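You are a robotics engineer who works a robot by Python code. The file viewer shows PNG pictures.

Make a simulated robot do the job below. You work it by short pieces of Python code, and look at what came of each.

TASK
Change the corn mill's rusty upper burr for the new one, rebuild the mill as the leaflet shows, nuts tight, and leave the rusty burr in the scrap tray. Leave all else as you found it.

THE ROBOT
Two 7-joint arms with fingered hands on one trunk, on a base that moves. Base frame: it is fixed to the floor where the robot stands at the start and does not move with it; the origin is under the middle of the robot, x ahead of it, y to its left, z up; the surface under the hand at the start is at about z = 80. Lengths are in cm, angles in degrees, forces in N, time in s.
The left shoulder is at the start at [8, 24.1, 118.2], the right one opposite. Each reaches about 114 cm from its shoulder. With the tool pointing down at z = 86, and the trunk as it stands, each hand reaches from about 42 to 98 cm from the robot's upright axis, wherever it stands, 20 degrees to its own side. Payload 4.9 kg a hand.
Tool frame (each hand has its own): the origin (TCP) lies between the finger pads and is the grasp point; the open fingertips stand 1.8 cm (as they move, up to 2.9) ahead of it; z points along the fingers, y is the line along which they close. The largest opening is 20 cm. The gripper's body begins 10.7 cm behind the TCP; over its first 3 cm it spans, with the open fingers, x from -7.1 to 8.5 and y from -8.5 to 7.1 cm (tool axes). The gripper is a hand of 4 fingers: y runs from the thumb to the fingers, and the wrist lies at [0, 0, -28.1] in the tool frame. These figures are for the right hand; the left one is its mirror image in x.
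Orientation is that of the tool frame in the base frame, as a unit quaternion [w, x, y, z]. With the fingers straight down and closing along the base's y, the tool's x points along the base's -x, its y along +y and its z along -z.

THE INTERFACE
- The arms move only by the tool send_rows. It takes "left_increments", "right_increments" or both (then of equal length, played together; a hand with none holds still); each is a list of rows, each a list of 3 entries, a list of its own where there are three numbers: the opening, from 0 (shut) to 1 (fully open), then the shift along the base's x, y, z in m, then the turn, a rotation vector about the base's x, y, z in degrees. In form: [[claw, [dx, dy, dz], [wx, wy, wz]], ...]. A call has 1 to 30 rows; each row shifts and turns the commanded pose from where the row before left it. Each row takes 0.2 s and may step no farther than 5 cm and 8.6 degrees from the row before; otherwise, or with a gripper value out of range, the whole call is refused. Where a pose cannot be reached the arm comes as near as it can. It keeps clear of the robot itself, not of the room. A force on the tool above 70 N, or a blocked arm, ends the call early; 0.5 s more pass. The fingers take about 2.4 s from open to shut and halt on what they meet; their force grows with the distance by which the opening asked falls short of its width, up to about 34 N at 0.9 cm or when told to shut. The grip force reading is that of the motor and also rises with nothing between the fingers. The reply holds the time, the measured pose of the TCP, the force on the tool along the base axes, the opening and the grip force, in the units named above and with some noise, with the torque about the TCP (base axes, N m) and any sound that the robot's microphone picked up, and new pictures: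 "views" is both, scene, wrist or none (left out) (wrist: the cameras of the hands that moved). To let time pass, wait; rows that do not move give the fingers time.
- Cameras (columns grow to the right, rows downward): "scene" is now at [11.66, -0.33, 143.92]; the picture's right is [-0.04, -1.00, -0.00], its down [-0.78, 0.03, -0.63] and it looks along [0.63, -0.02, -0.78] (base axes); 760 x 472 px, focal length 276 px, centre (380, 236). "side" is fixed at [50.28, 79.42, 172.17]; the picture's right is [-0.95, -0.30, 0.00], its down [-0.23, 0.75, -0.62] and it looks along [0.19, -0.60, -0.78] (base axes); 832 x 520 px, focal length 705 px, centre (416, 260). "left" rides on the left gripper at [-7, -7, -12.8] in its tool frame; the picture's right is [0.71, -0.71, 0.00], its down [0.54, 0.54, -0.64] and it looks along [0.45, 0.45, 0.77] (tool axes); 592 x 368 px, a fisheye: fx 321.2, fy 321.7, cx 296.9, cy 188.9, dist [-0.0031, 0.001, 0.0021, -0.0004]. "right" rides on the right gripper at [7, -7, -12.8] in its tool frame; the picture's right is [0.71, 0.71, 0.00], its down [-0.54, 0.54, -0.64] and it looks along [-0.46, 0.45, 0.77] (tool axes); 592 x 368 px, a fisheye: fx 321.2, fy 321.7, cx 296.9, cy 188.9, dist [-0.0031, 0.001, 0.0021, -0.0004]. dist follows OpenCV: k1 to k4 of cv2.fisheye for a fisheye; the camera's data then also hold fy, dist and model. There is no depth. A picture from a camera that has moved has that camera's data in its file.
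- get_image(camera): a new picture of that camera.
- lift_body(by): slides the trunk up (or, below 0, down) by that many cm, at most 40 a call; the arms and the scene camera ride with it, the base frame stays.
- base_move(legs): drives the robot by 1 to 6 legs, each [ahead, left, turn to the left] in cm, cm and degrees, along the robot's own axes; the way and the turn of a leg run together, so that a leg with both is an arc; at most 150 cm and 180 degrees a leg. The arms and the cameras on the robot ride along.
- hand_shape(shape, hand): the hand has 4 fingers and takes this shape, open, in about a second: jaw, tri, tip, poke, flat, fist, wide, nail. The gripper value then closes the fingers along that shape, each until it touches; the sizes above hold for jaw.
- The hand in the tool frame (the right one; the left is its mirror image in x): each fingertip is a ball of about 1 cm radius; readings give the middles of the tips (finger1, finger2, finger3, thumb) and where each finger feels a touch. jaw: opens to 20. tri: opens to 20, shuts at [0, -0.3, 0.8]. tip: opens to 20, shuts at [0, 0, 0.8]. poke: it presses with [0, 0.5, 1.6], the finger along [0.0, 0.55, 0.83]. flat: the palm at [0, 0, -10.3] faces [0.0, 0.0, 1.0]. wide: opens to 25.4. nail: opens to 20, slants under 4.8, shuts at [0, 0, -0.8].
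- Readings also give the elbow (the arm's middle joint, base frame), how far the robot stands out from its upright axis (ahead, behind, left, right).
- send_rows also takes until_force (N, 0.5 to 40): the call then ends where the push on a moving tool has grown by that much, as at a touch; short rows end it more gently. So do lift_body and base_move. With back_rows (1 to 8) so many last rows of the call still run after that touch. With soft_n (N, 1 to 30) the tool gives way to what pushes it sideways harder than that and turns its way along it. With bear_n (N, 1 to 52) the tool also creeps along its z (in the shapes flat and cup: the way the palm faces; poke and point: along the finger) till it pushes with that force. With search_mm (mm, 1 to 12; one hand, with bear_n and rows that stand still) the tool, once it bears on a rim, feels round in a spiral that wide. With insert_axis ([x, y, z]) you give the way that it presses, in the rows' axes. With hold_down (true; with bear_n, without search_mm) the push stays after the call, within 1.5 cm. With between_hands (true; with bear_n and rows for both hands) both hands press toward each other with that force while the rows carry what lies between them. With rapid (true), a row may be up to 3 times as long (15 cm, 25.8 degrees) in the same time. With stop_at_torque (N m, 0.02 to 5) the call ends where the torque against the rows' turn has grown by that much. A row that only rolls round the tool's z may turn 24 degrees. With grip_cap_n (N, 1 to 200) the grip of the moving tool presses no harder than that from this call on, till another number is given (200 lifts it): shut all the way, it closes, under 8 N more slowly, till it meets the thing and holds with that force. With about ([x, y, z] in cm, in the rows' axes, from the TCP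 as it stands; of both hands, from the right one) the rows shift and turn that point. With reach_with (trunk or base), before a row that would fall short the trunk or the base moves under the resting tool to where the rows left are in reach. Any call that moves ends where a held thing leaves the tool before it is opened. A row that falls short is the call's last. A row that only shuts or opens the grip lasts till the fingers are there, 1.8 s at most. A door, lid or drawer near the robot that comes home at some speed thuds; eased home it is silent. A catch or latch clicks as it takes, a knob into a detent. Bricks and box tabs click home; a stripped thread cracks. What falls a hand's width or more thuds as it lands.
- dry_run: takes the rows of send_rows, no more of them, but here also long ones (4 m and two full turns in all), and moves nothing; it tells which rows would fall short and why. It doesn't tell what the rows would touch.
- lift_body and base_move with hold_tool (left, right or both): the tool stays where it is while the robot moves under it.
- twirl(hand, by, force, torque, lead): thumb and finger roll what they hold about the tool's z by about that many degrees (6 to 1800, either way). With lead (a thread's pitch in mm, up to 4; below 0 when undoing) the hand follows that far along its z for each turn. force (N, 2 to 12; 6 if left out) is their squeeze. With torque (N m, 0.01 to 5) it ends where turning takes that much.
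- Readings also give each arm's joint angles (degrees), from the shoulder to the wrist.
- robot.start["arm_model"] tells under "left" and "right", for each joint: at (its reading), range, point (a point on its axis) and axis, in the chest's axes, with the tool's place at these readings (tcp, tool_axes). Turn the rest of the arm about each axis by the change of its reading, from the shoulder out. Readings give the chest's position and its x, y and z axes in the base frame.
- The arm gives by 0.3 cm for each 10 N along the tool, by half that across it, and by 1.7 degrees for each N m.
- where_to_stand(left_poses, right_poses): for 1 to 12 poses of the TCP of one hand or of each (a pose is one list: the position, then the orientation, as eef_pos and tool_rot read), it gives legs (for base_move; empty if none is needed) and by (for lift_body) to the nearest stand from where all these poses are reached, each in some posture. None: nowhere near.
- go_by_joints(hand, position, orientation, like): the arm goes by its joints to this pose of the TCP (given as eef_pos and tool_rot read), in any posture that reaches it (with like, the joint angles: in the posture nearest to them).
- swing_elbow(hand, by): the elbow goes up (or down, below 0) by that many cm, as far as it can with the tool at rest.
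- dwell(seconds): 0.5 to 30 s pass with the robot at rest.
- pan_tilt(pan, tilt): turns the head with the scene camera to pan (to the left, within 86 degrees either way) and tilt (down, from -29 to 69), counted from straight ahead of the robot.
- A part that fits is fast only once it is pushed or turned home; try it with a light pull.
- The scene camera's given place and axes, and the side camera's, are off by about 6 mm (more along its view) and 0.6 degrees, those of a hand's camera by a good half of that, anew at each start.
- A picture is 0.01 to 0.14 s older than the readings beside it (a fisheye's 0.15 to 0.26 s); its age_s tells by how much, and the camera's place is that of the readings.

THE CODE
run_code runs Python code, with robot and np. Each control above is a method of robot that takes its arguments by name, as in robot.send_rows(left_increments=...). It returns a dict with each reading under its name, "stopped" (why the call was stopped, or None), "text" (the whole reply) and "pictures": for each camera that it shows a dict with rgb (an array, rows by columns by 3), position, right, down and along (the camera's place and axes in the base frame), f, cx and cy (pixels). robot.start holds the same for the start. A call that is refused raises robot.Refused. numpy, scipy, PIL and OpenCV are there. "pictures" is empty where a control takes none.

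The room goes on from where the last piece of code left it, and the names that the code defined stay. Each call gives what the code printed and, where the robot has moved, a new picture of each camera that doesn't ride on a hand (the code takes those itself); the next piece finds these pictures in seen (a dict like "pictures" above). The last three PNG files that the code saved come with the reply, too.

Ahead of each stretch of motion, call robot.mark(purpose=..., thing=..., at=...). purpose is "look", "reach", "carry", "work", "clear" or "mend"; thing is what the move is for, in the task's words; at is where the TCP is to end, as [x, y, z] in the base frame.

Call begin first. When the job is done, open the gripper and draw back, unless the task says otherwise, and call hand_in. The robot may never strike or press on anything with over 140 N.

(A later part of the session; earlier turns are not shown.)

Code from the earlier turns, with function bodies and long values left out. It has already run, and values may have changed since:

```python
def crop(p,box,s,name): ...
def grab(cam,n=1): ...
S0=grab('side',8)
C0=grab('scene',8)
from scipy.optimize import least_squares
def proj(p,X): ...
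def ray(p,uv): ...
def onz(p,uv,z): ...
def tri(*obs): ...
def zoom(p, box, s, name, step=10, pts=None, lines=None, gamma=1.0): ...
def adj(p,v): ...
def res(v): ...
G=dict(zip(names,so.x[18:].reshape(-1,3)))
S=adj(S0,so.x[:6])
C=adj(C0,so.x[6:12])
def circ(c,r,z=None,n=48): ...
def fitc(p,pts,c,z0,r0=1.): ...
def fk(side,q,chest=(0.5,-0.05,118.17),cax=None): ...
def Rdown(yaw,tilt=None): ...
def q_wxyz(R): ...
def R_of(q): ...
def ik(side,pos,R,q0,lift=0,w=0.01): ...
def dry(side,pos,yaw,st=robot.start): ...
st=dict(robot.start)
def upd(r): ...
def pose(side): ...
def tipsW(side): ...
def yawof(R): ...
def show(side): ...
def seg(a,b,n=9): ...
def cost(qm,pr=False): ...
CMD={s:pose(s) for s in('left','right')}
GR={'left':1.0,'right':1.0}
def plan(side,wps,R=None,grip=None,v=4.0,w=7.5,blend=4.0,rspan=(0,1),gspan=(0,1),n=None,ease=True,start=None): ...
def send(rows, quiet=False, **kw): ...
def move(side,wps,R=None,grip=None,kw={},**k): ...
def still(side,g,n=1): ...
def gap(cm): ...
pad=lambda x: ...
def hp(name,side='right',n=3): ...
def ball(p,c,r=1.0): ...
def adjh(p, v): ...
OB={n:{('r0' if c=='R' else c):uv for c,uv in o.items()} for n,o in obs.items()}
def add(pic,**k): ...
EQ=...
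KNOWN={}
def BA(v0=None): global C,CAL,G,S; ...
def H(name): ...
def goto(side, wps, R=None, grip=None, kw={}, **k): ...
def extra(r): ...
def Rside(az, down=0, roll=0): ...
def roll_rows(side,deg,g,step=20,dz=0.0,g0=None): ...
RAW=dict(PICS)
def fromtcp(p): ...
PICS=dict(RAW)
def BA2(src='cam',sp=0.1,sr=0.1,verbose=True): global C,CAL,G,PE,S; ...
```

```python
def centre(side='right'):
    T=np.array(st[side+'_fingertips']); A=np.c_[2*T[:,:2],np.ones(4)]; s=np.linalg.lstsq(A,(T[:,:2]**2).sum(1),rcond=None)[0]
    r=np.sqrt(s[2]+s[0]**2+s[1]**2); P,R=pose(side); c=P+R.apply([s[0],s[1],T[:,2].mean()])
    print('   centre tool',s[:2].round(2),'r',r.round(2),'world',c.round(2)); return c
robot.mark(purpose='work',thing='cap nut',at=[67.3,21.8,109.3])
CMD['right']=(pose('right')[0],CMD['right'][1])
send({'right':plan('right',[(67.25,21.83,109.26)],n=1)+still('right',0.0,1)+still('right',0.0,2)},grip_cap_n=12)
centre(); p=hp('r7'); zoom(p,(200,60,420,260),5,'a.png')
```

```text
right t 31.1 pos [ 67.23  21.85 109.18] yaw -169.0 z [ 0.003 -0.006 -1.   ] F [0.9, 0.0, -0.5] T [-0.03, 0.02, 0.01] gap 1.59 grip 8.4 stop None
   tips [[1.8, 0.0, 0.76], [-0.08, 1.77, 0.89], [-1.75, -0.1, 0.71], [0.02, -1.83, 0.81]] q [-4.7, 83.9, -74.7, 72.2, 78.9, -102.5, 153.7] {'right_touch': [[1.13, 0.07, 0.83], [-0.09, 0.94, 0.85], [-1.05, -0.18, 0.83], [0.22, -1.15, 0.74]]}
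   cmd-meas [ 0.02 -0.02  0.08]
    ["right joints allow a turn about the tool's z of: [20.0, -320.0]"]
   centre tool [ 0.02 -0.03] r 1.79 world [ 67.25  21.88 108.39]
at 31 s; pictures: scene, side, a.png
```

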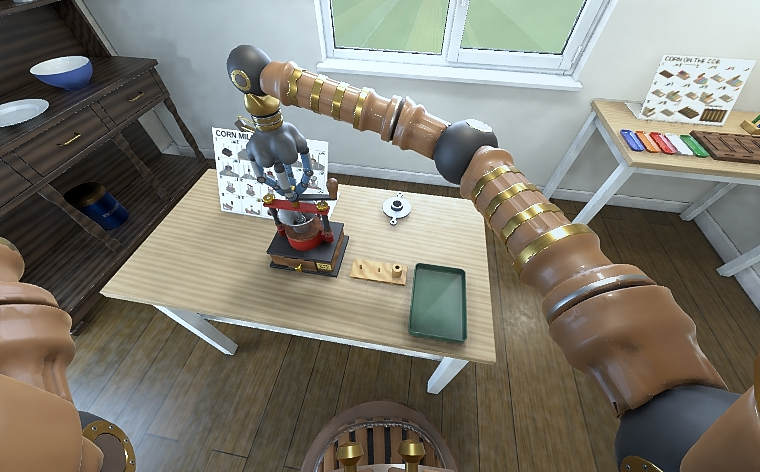

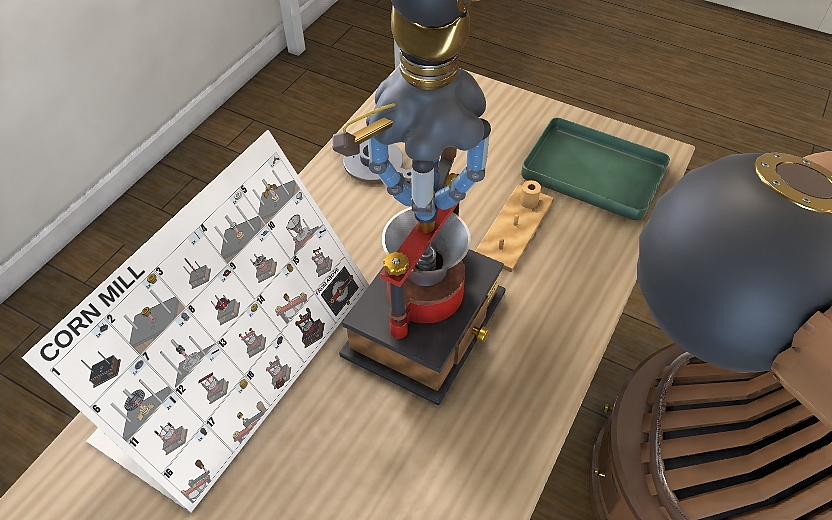

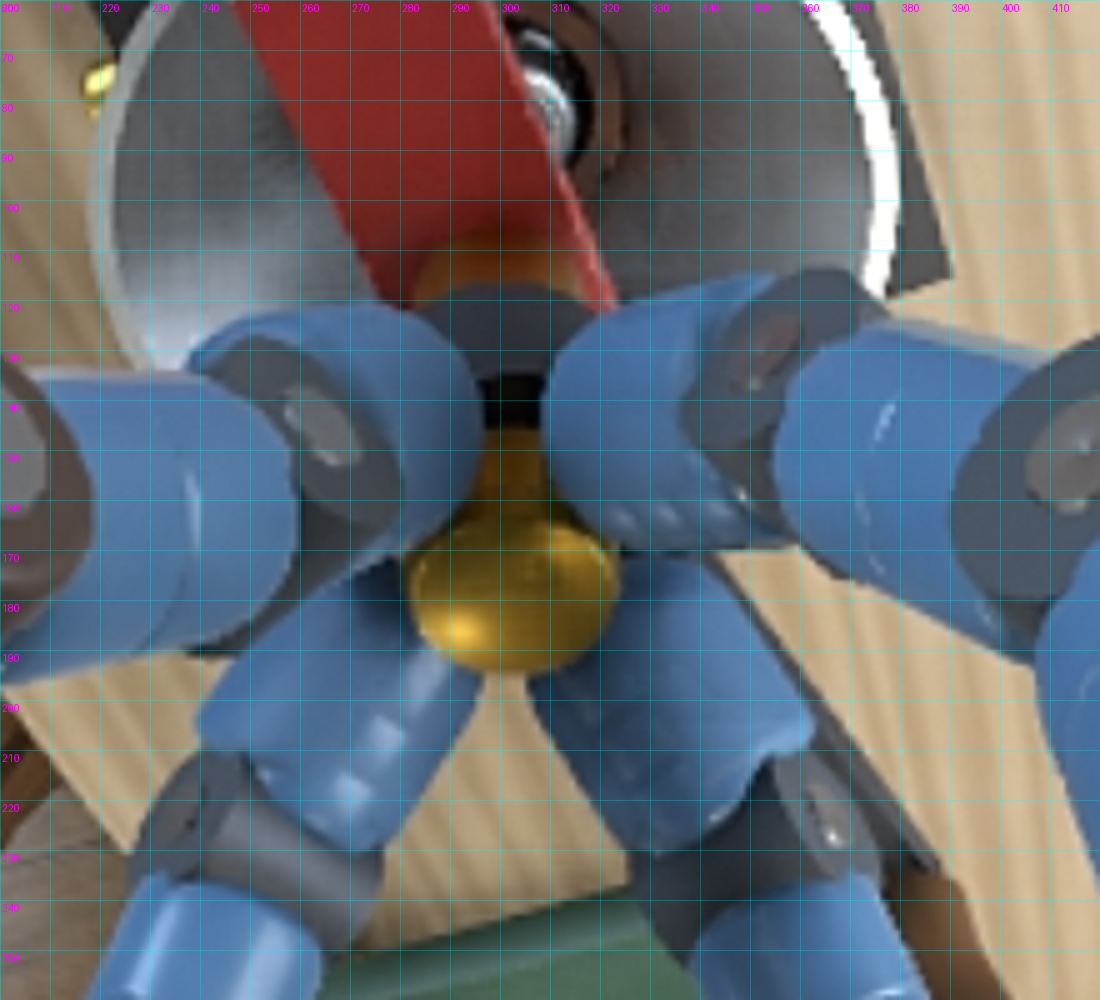

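```python
M=np.array([67.25,21.88])
send({'right':roll_rows('right',60,0.0,step=15)},stop_at_torque=0.6)
centre(); p=hp('r8'); zoom(p,(0,0,592,368),2,'a.png',step=0)
```

```text
right t 32.9 pos [ 67.27  21.8  109.1 ] yaw -109.2 z [-0.002 -0.001 -1.   ] F [0.7, -0.2, 0.1] T [0.04, 0.01, -0.04] gap 1.69 grip 8.6 stop None
   tips [[1.56, 0.0, 0.64], [-0.07, 1.3, 0.67], [-1.43, -0.02, 0.66], [0.0, -1.56, 0.65]] q [-4.2, 85.8, -77.3, 72.1, 81.9, -100.7, 94.4] {'right_touch': [[1.1, -0.07, 0.52], [-0.03, 0.91, 0.65], [-0.98, -0.05, 0.64], [0.0, -1.11, 0.63]]}
   cmd-meas [-0.02  0.03  0.16]
    ["right joints allow a turn about the tool's z of: [80.0, -260.0]"]
   centre tool [ 0.07 -0.12] r 1.47 world [ 67.17  21.9  108.45]
at 33 s; pictures: scene, side, a.png
```

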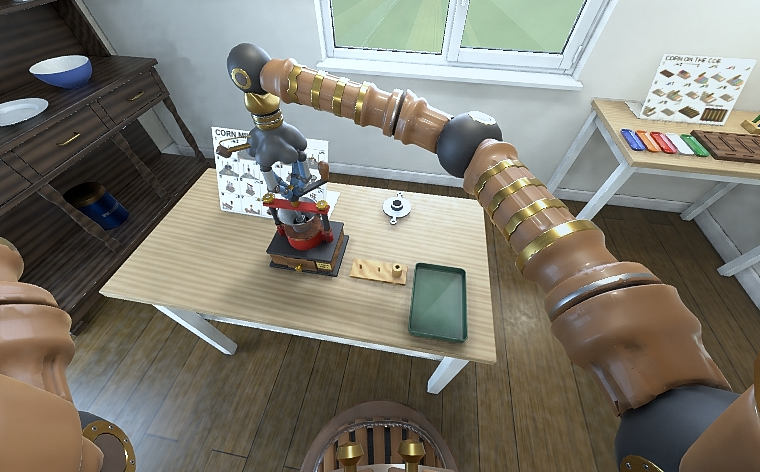

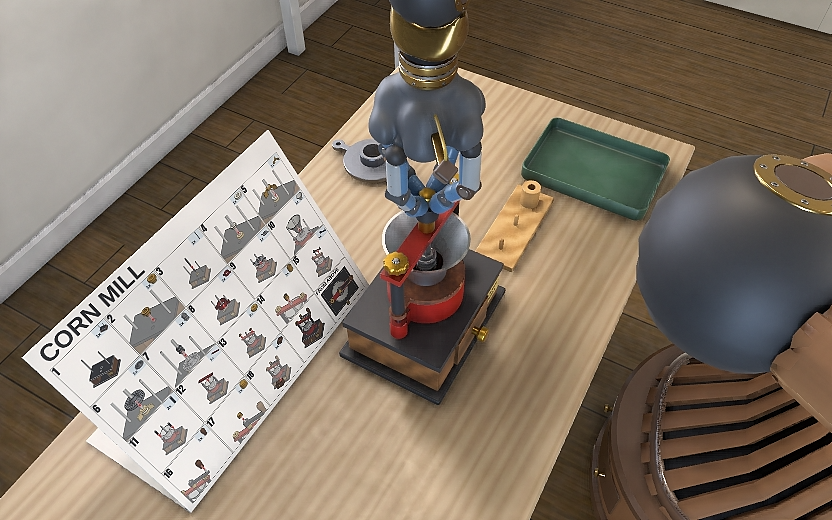

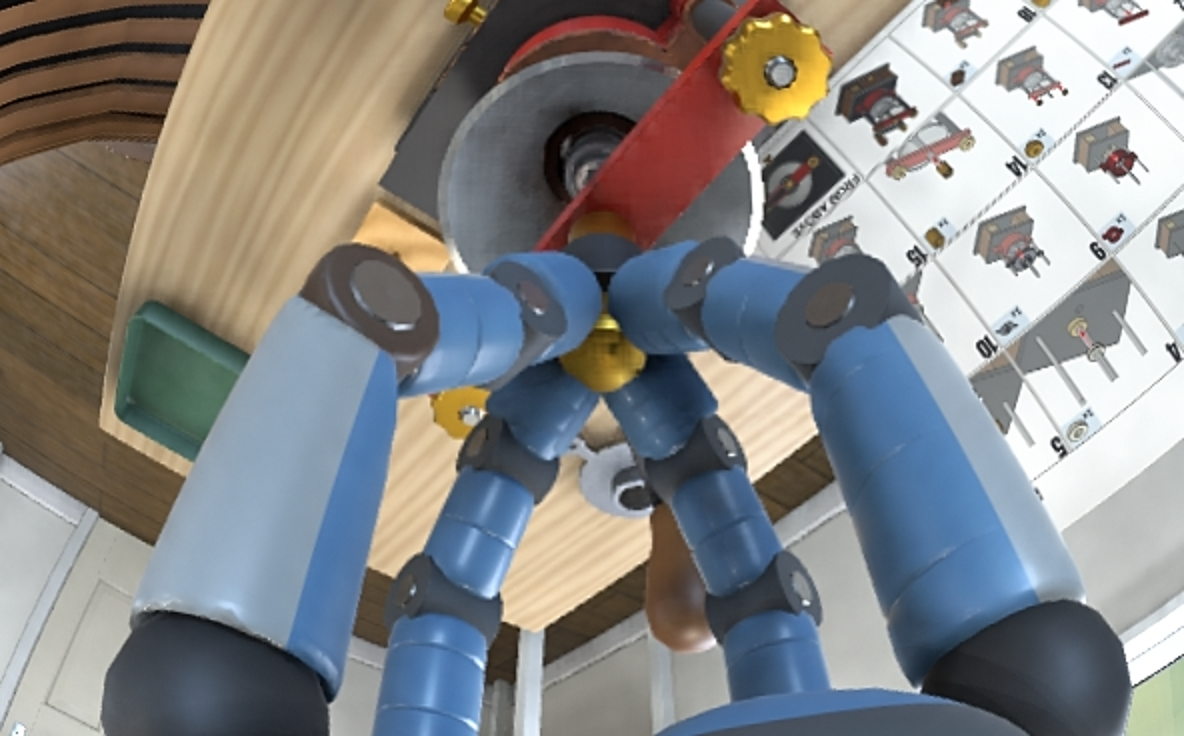

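```python
def knob_scene(zk=110.3):
    c=adj(grab('scene',2),CAL[6:12]); return c
c=knob_scene(); 
ring=[np.r_[M+11.05*np.array([np.cos(a),np.sin(a)]),110.3] for a in np.radians(np.arange(-100,260,20))]
zoom(c,(240,140,350,230),9,'a.png',step=0,pts=ring[:6])
p=fromtcp(PICS['r8']); p=adjh(p,CAL[12:18]); zoom(p,(280,200,420,368),6,'b.png',step=0,pts=ring[:6])
p=fromtcp(PICS['r7']); p=adjh(p,CAL[12:18]); zoom(p,(330,200,470,368),6,'c.png',step=0,pts=ring[:6])
```

```text
at 33 s; pictures: a.png, b.png, c.png
```

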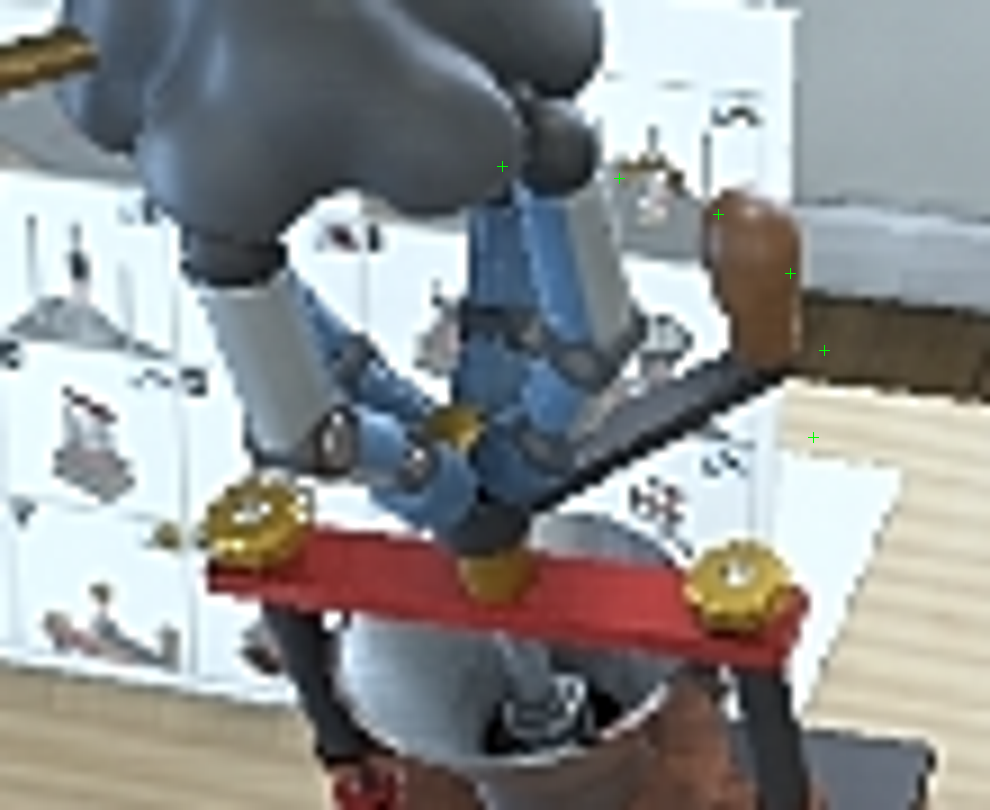

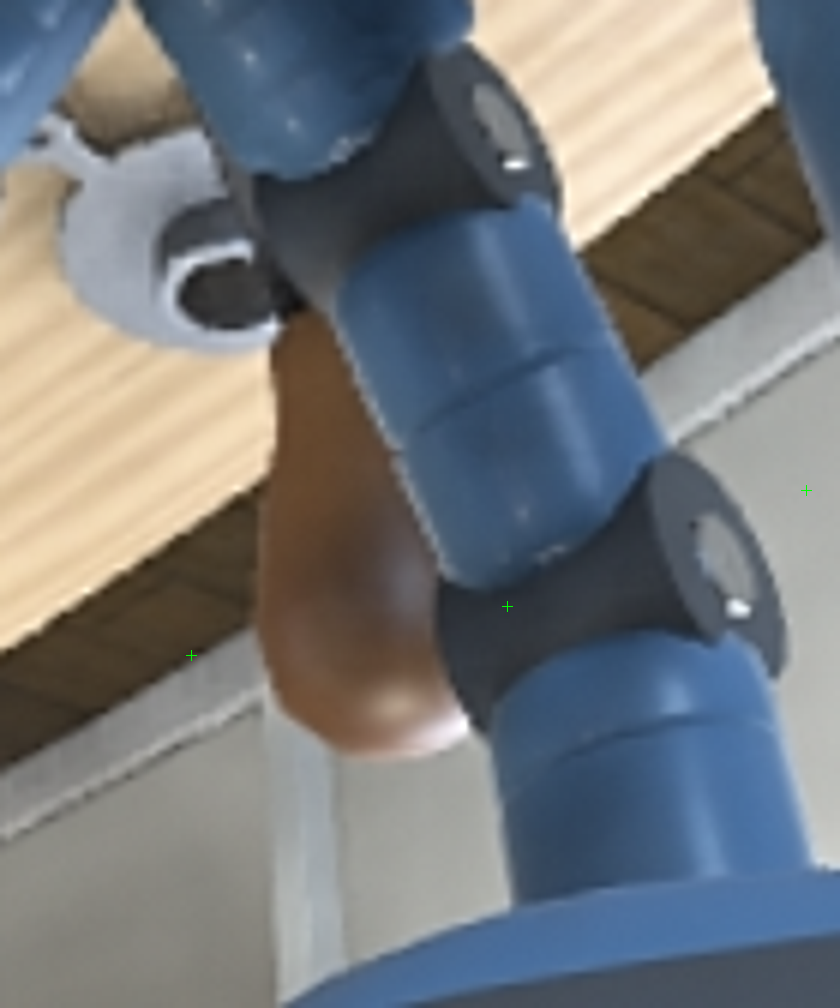

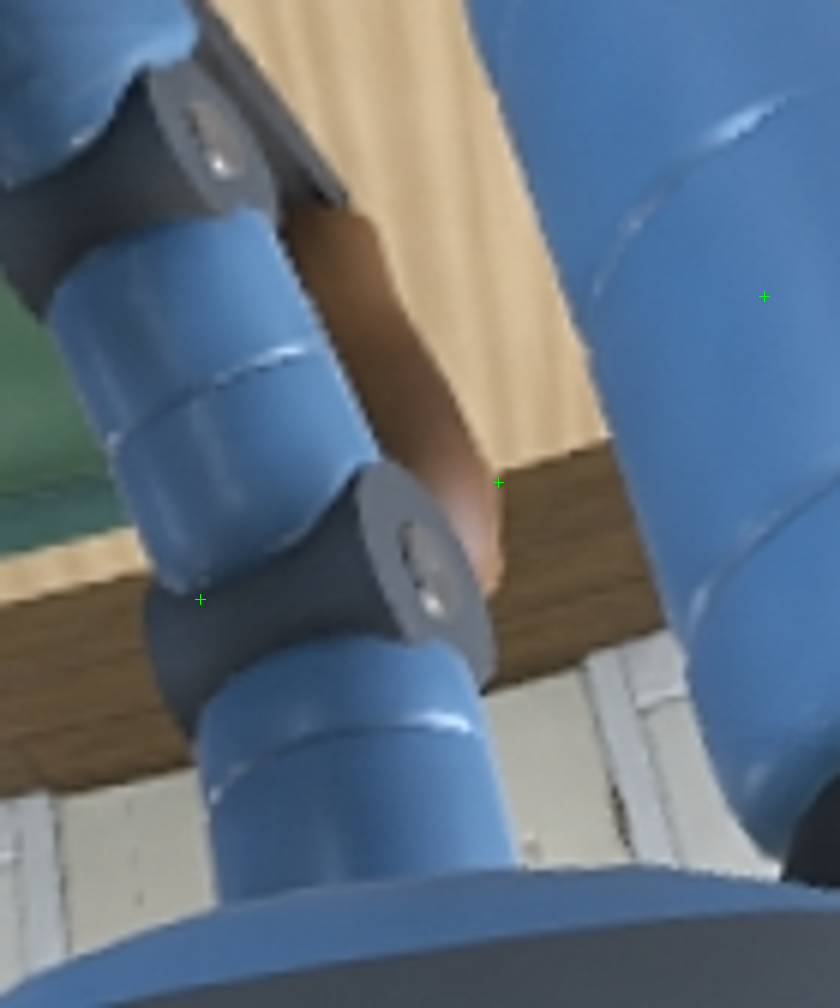

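```python
send({'right':roll_rows('right',130,0.0,step=19)},stop_at_torque=0.6)
centre(); p=hp('r9'); zoom(p,(0,0,592,368),2,'a.png',step=0)
c=knob_scene(); zoom(c,(230,140,350,230),9,'b.png',step=0,pts=ring)
```

```text
right t 35.4 pos [ 67.23  21.91 109.22] yaw 20.8 z [-0.002 -0.002 -1.   ] F [-0.1, -0.1, 0.2] T [0.0, -0.02, -0.01] gap 1.69 grip 8.4 stop None
   tips [[1.56, -0.12, 0.72], [0.01, 1.28, 0.61], [-1.43, -0.02, 0.66], [-0.02, -1.6, 0.63]] q [-3.9, 87.8, -80.6, 72.0, 84.7, -98.1, -35.5] {'right_touch': [[1.1, -0.1, 0.67], [0.0, 0.91, 0.61], [-1.01, 0.01, 0.58], [-0.01, -1.17, 0.61]], 'heard': 'pop'}
   cmd-meas [ 0.02 -0.08  0.04]
    ["right joints allow a turn about the tool's z of: [210.0, -130.0]", 'heard: pop']
   centre tool [ 0.06 -0.16] r 1.47 world [ 67.23  21.74 108.57]
at 35 s; pictures: scene, side, a.png, b.png
```

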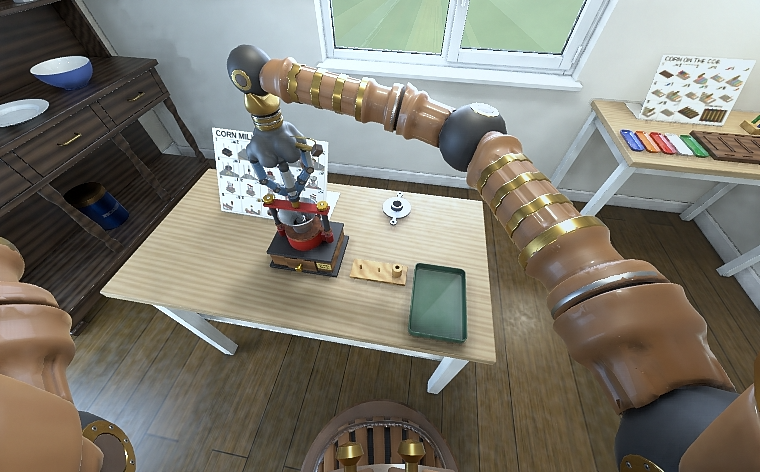

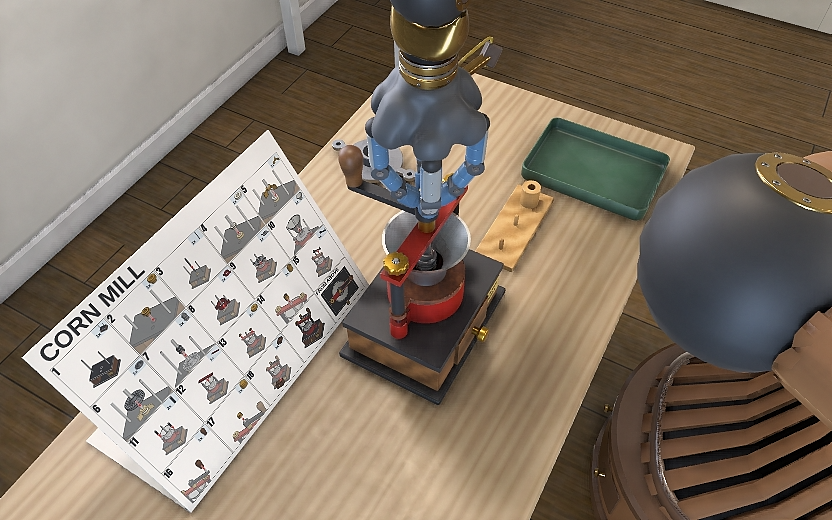

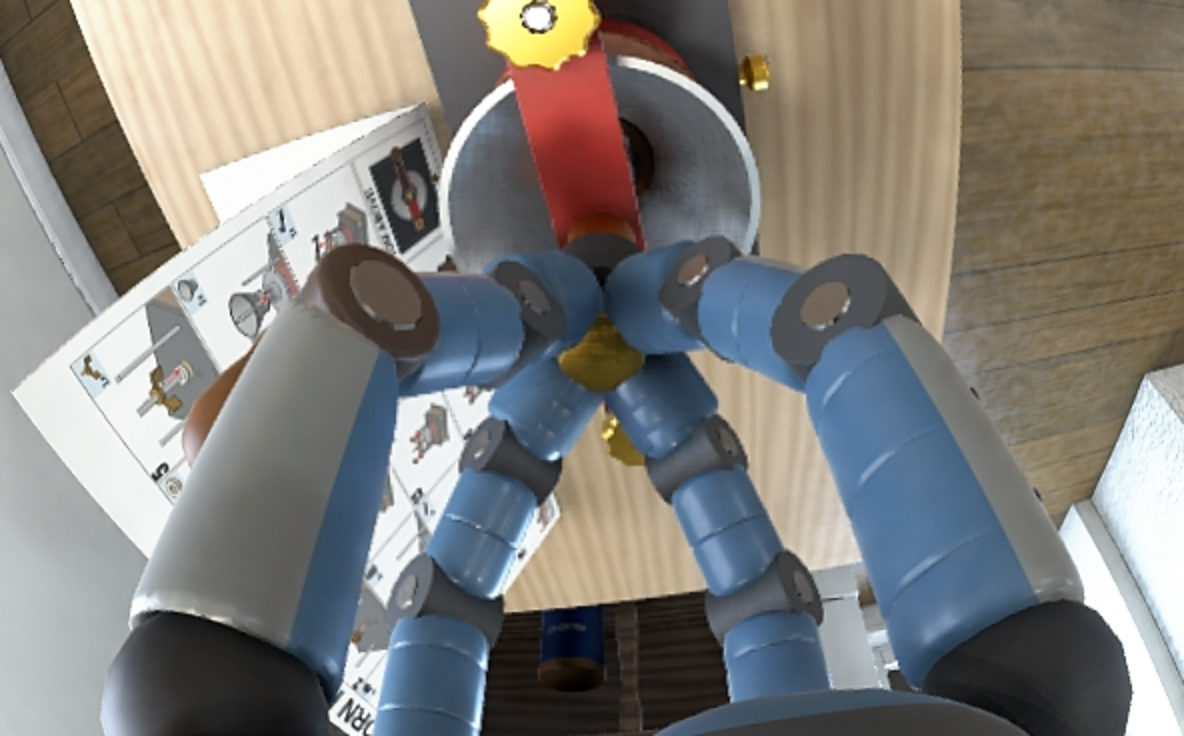

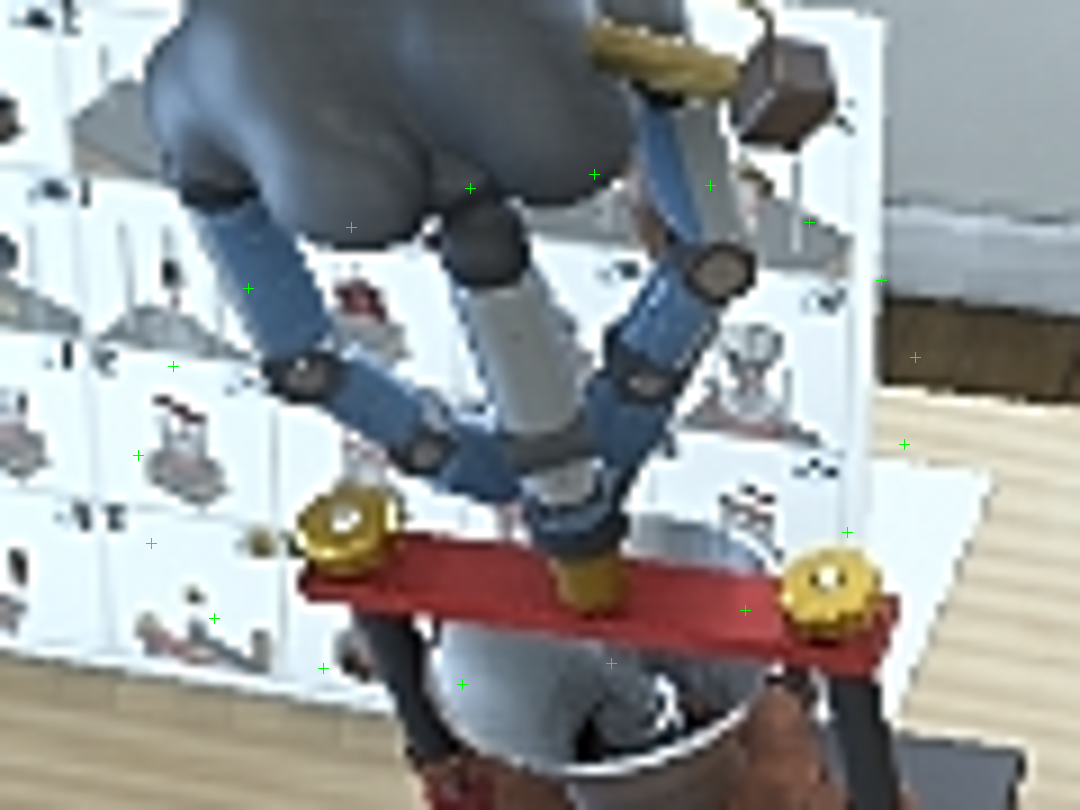

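```python
send({'right':[[0.0,[0,0,0.002],[0,0,0]]]*2+still('right',0.0,3)},until_force=5)
print(st.get('right_mean force')); centre(); p=hp('r10'); zoom(p,(200,60,420,260),5,'a.png')
zoom(grab('side',2),(330,130,490,260),7,'b.png',step=0)
```

```text
right t 36.6 pos [ 67.24  21.78 109.49] yaw 20.8 z [-0.002 -0.002 -1.   ] F [0.0, 0.1, -0.8] T [-0.04, 0.04, 0.01] gap 1.7 grip 8.7 stop None
   tips [[1.56, -0.12, 0.72], [0.01, 1.28, 0.61], [-1.43, -0.02, 0.66], [-0.02, -1.6, 0.63]] q [-3.8, 88.0, -80.3, 72.1, 84.9, -98.4, -35.5] {'right_touch': [[1.03, 0.06, 0.58], [0.0, 0.81, 0.59], [-1.0, 0.0, 0.58], [0.0, -1.21, 0.71]]}
   cmd-meas [0.01 0.05 0.17]
    ["right joints allow a turn about the tool's z of: [210.0, -130.0]"]
[-0.1, 0.05, -0.19]
   centre tool [ 0.06 -0.16] r 1.47 world [ 67.24  21.61 108.84]
at 37 s; pictures: scene, side, a.png, b.png
```

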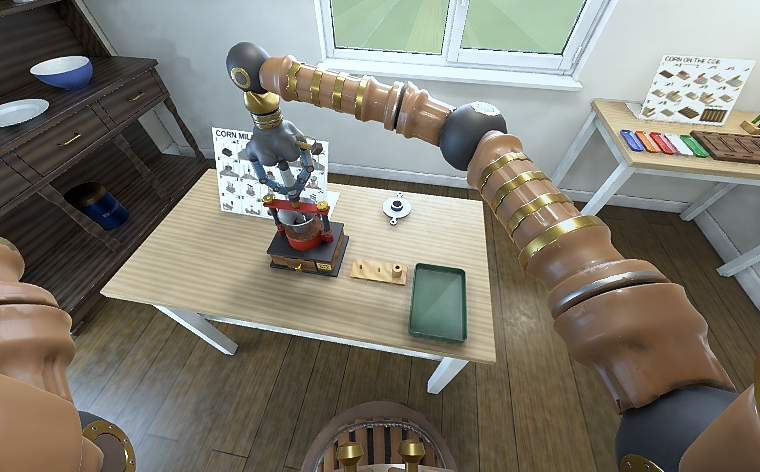

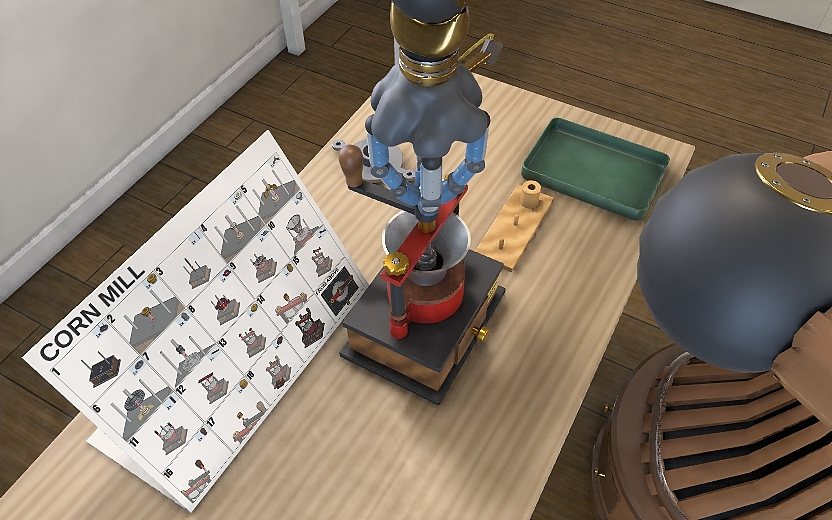

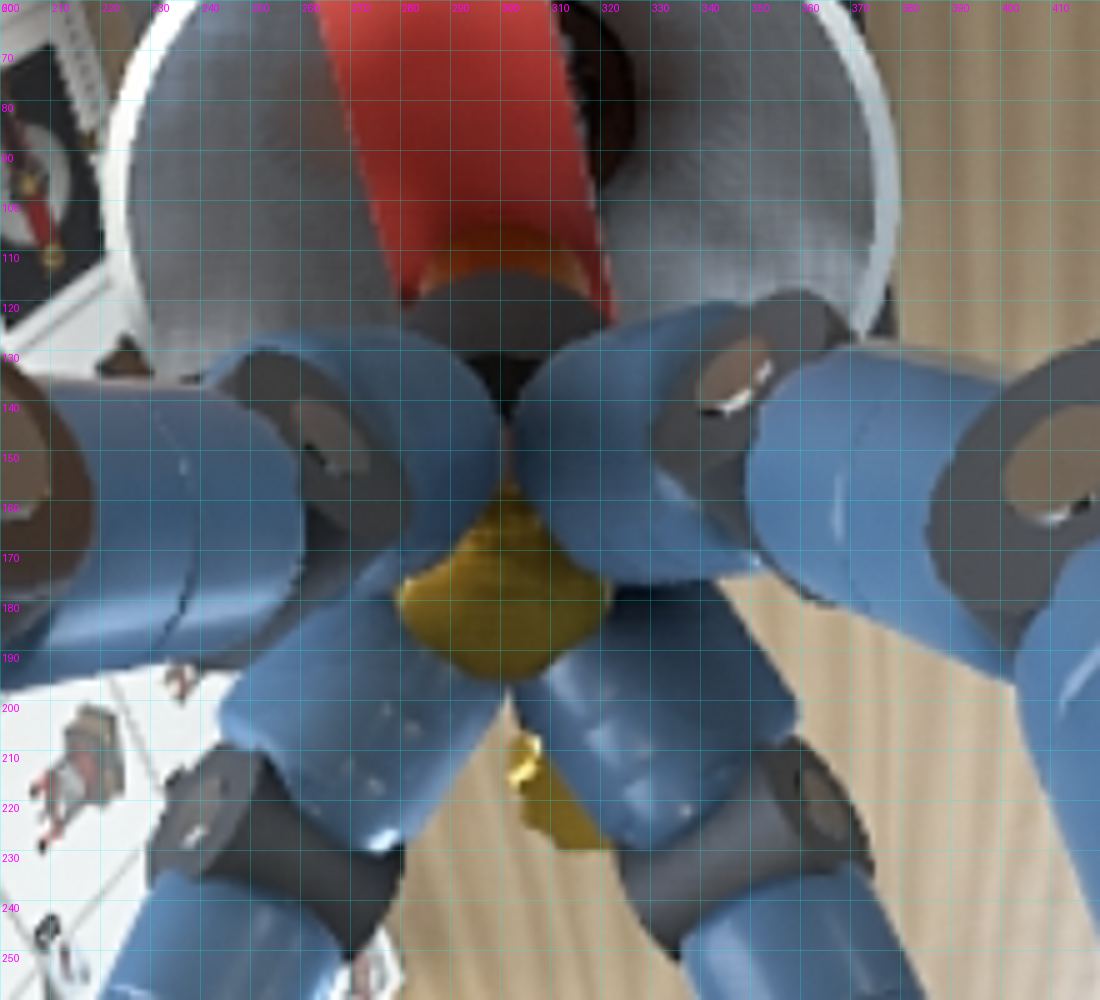

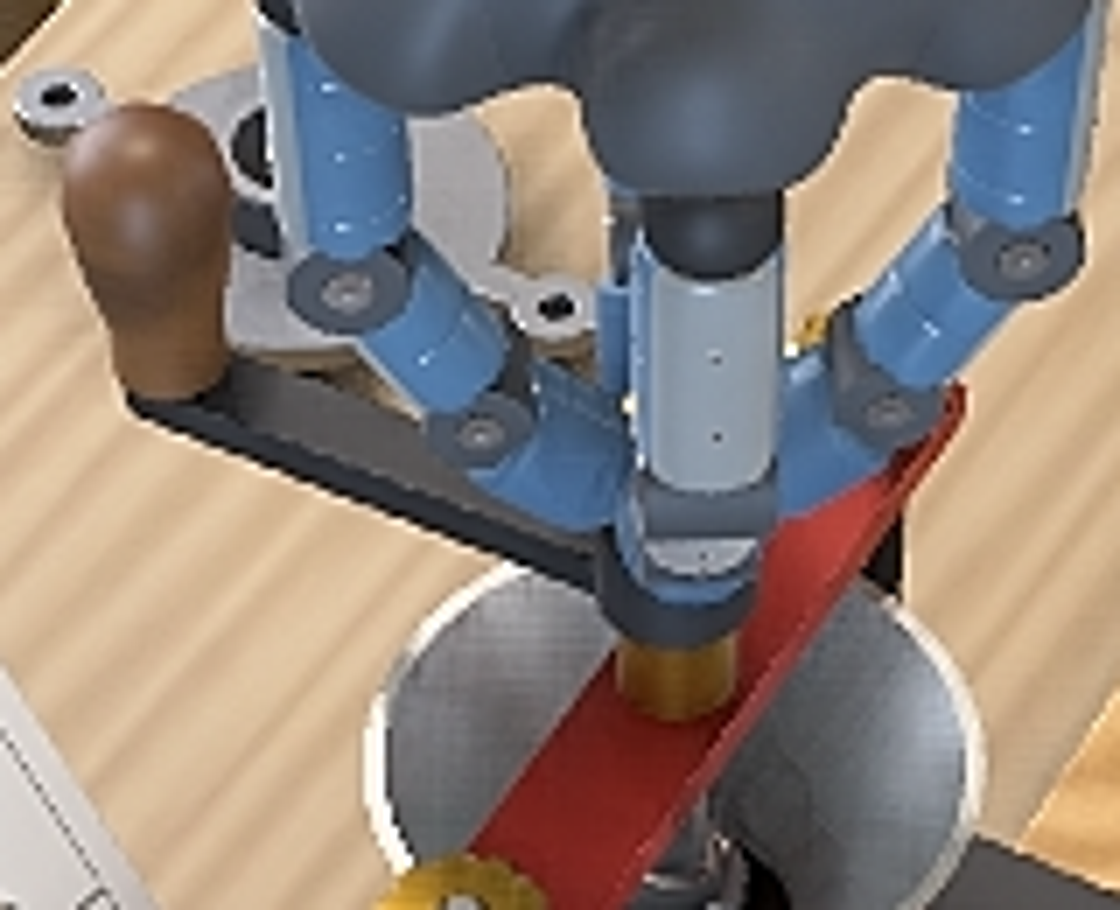

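```python
def HT(name): return adjh(fromtcp(PICS[name]),CAL[12:18])
PARK={'cap':np.array([70.5,-0.5])}
robot.mark(purpose='carry',thing='cap nut',at=[70.5,-0.5,82.6])
move('right',[(67.25,21.85,114),(70.5,-0.5,112),(70.5,-0.5,84.5)],Rdown(0),blend=[3,10])
s=grab('side',4); PICS['s3']=s; zoom(s,(335,130,485,290),7,'a.png')
p=hp('r11'); zoom(p,(0,0,592,368),2,'b.png',step=0)
```

```text
right t 40.3 pos [70.47 -0.49 84.59] yaw 0.1 z [ 0.    -0.002 -1.   ] F [0.3, -0.5, -0.2] T [-0.02, -0.02, 0.02] gap 1.67 grip 7.9 stop None
   tips [[1.43, -0.1, 0.73], [0.01, 1.28, 0.61], [-1.43, -0.02, 0.66], [-0.02, -1.6, 0.63]] q [21.8, 70.3, -92.9, 84.6, 70.3, -85.4, -26.1] {'right_touch': [[0.98, -0.06, 0.6], [-0.05, 0.89, 0.59], [-1.01, 0.01, 0.64], [0.03, -1.19, 0.62]]}
   cmd-meas [ 0.03 -0.01 -0.09]
    ["right joints allow a turn about the tool's z of: [230.0, -140.0]"]
at 40 s; pictures: scene, side, a.png, b.png
```

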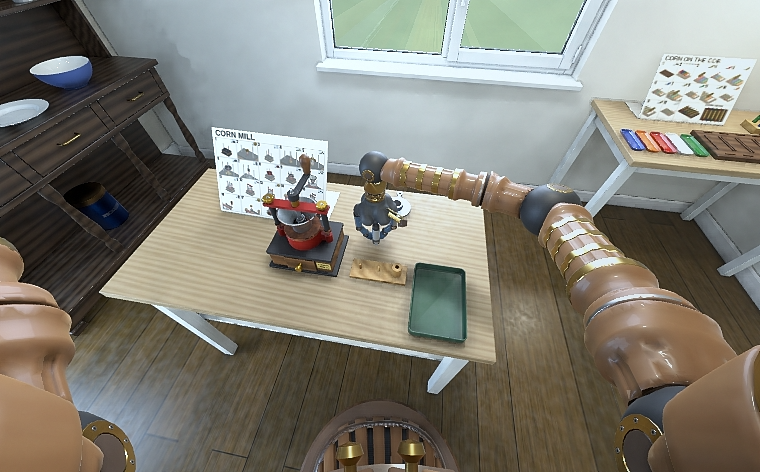

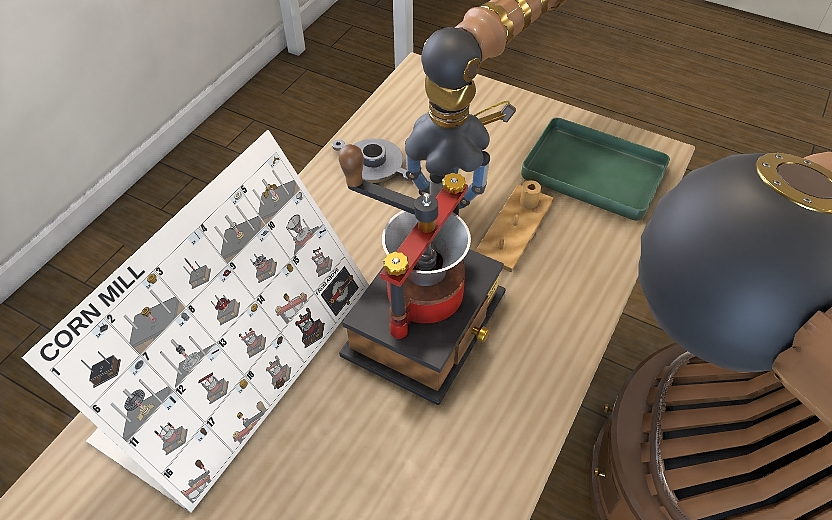

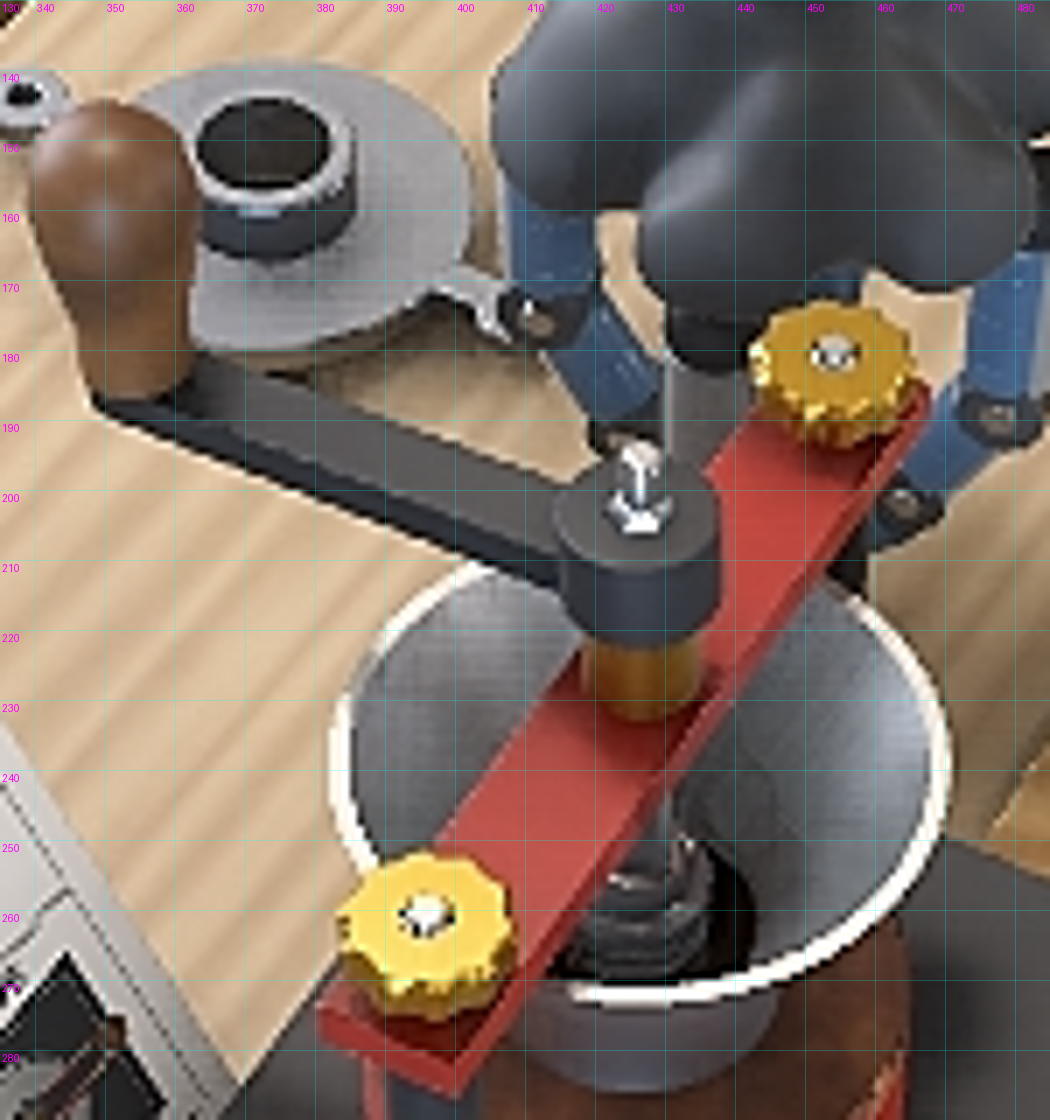

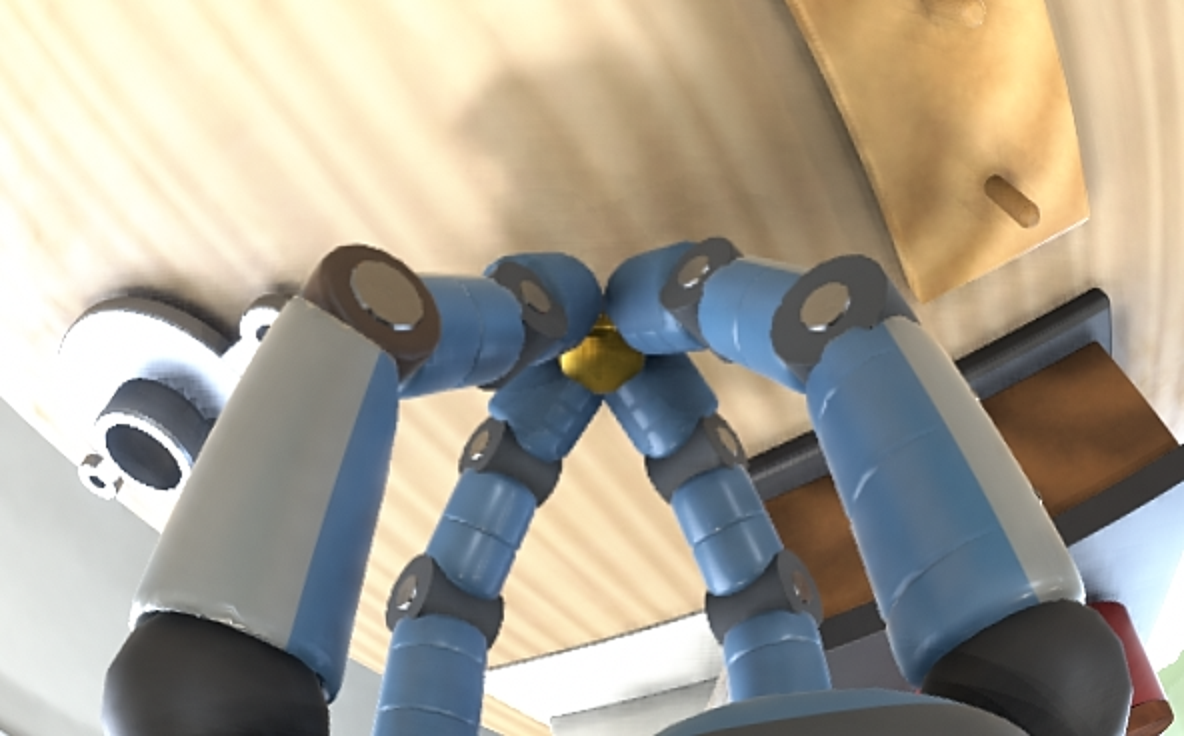

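```python
def down(d,force=2.5,step=0.3,side='right',**kw):
    n=int(np.ceil(d/step)); return send({side:[[GR[side],[0,0,-d/n/100],[0,0,0]] for i in range(n)]},until_force=force,**kw)
r=down(3.3); print(r['text'][:100])
p=hp('r12'); zoom(p,(200,60,420,260),5,'a.png')
```

```text
right t 42.9 pos [70.58 -0.63 81.83] yaw -0.0 z [ 0.    -0.002 -1.   ] F [-0.9, 0.1, 0.6] T [0.0, -0.02, 0.0] gap 1.58 grip 10.1 stop stopped in row 11 (right hand): the force on the tool changed by as much as was asked; the commanded pose now lies on the row's line, as far along as the tool got
   tips [[1.43, -0.1, 0.73], [0.06, 1.36, 0.58], [-1.43, -0.02, 0.66], [0.02, -1.47, 0.7]] q [21.5, 68.3, -93.7, 82.7, 68.6, -83.9, -27.1] {'right_touch': [[0.98, -0.07, 0.69], [0.03, 0.95, 0.59], [-1.02, 0.03, 0.59], [-0.02, -1.29, 0.67]]}
   cmd-meas [0. 0. 0.]
    ["right joints allow a turn about the tool's z of: [230.0, -140.0]", "stopped in row 11 (right hand): the force on the tool changed by as much as was asked; the commanded pose now lies on the row's line, as far along as the tool got"]
time_s: 42.9
left_eef_pos: [5.66, 75.0, 116.15]
left_tool_rot: [0.004, -0.382, 0.924, 0.0]
left_wris
at 43 s; pictures: scene, side, a.png
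```

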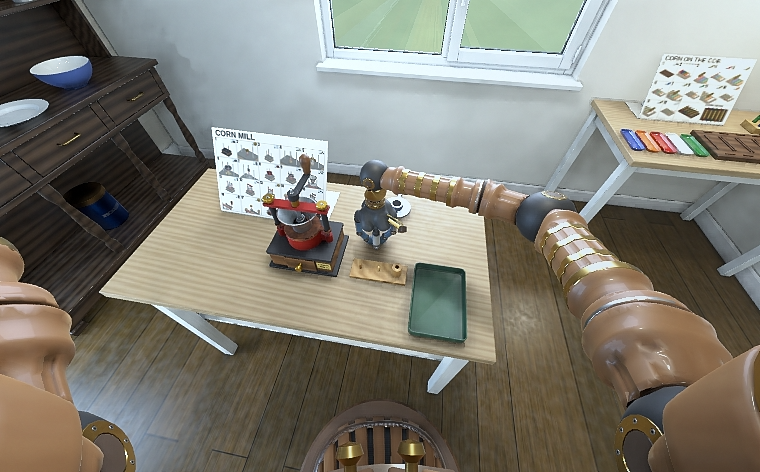

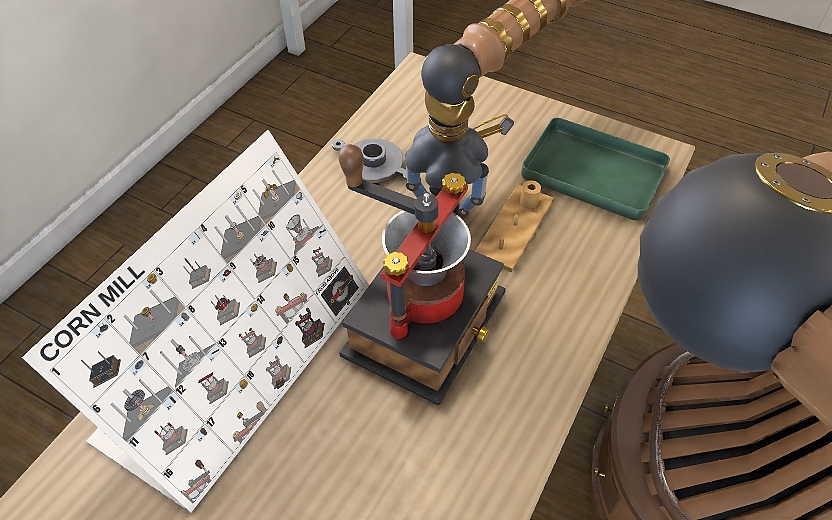

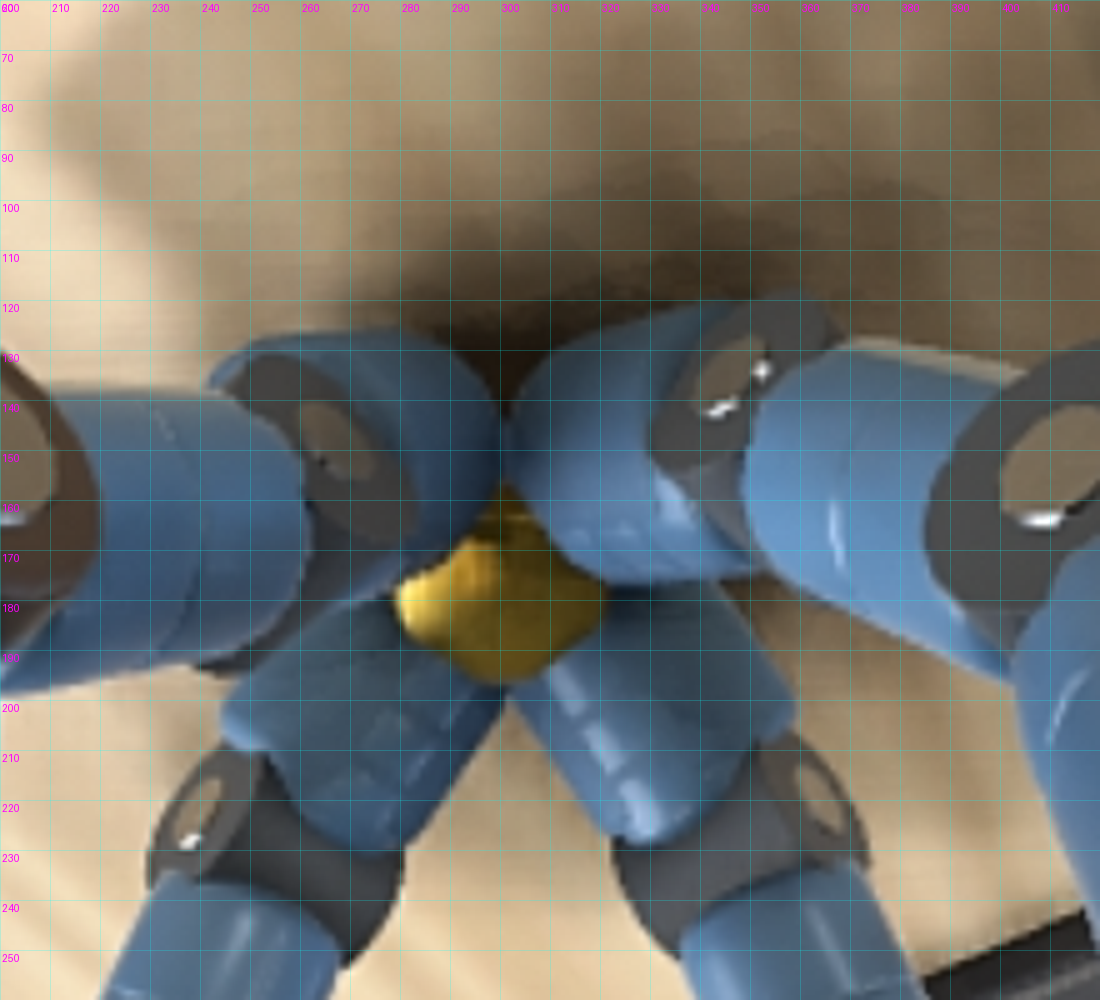

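```python
PARK['cap']=pose('right')
s3=adj(PICS['s3'],CAL[:6]); 
k=onz(s3,(350.6,156.7),110.22); k0=onz(S,(467.5,134),110.22); c0=onz(s3,(426.3,202.8),107.55)
print(k,k0,c0,np.degrees(np.arctan2(*(k-c0)[[1,0]])),np.degrees(np.arctan2(*(k0-c0)[[1,0]])))
robot.mark(purpose='clear',thing='cap nut',at=[70.5,-0.6,86])
send({'right':still('right',gap(4.2),1)},quiet=True)
move('right',[(70.55,-0.6,85.5)],v=2.5,kw=dict(quiet=True))
p=hp('cap_parked'); zoom(p,(200,20,420,220),4,'a.png')
robot.mark(purpose='reach',thing='crank',at=[67.25,21.88,112.5])
YC=-12-45
move('right',[(70,0,114),(67.25,21.88,115),(67.25,21.88,112.5)],Rdown(YC),gap(5),blend=[10,3])
p=hp('r13'); zoom(p,(150,0,450,330),4,'b.png')
```

```text
[ 78.07922407  19.39550165 110.22      ] [ 65.01025686  10.84640355 110.22      ] [ 67.33462951  21.80055597 107.55      ] -12.617027392056606 -101.97995924062309
right t 49.8 pos [ 67.23  21.98 112.34] yaw -57.2 z [-0.001 -0.006 -1.   ] F [-0.2, 0.1, 0.3] T [0.0, -0.01, -0.02] gap 5.06 grip 0.0 stop None
   tips [[3.51, 0.06, 0.87], [-0.04, 3.53, 0.84], [-3.4, 0.06, 0.84], [-0.04, -3.52, 0.78]] q [-4.2, 92.4, -82.5, 70.9, 89.7, -98.0, 42.4] {}
   cmd-meas [ 0.02 -0.1   0.16]
    ["right joints allow a turn about the tool's z of: [130.0, -210.0]"]
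at 50 s; pictures: scene, side, a.png, b.png
```

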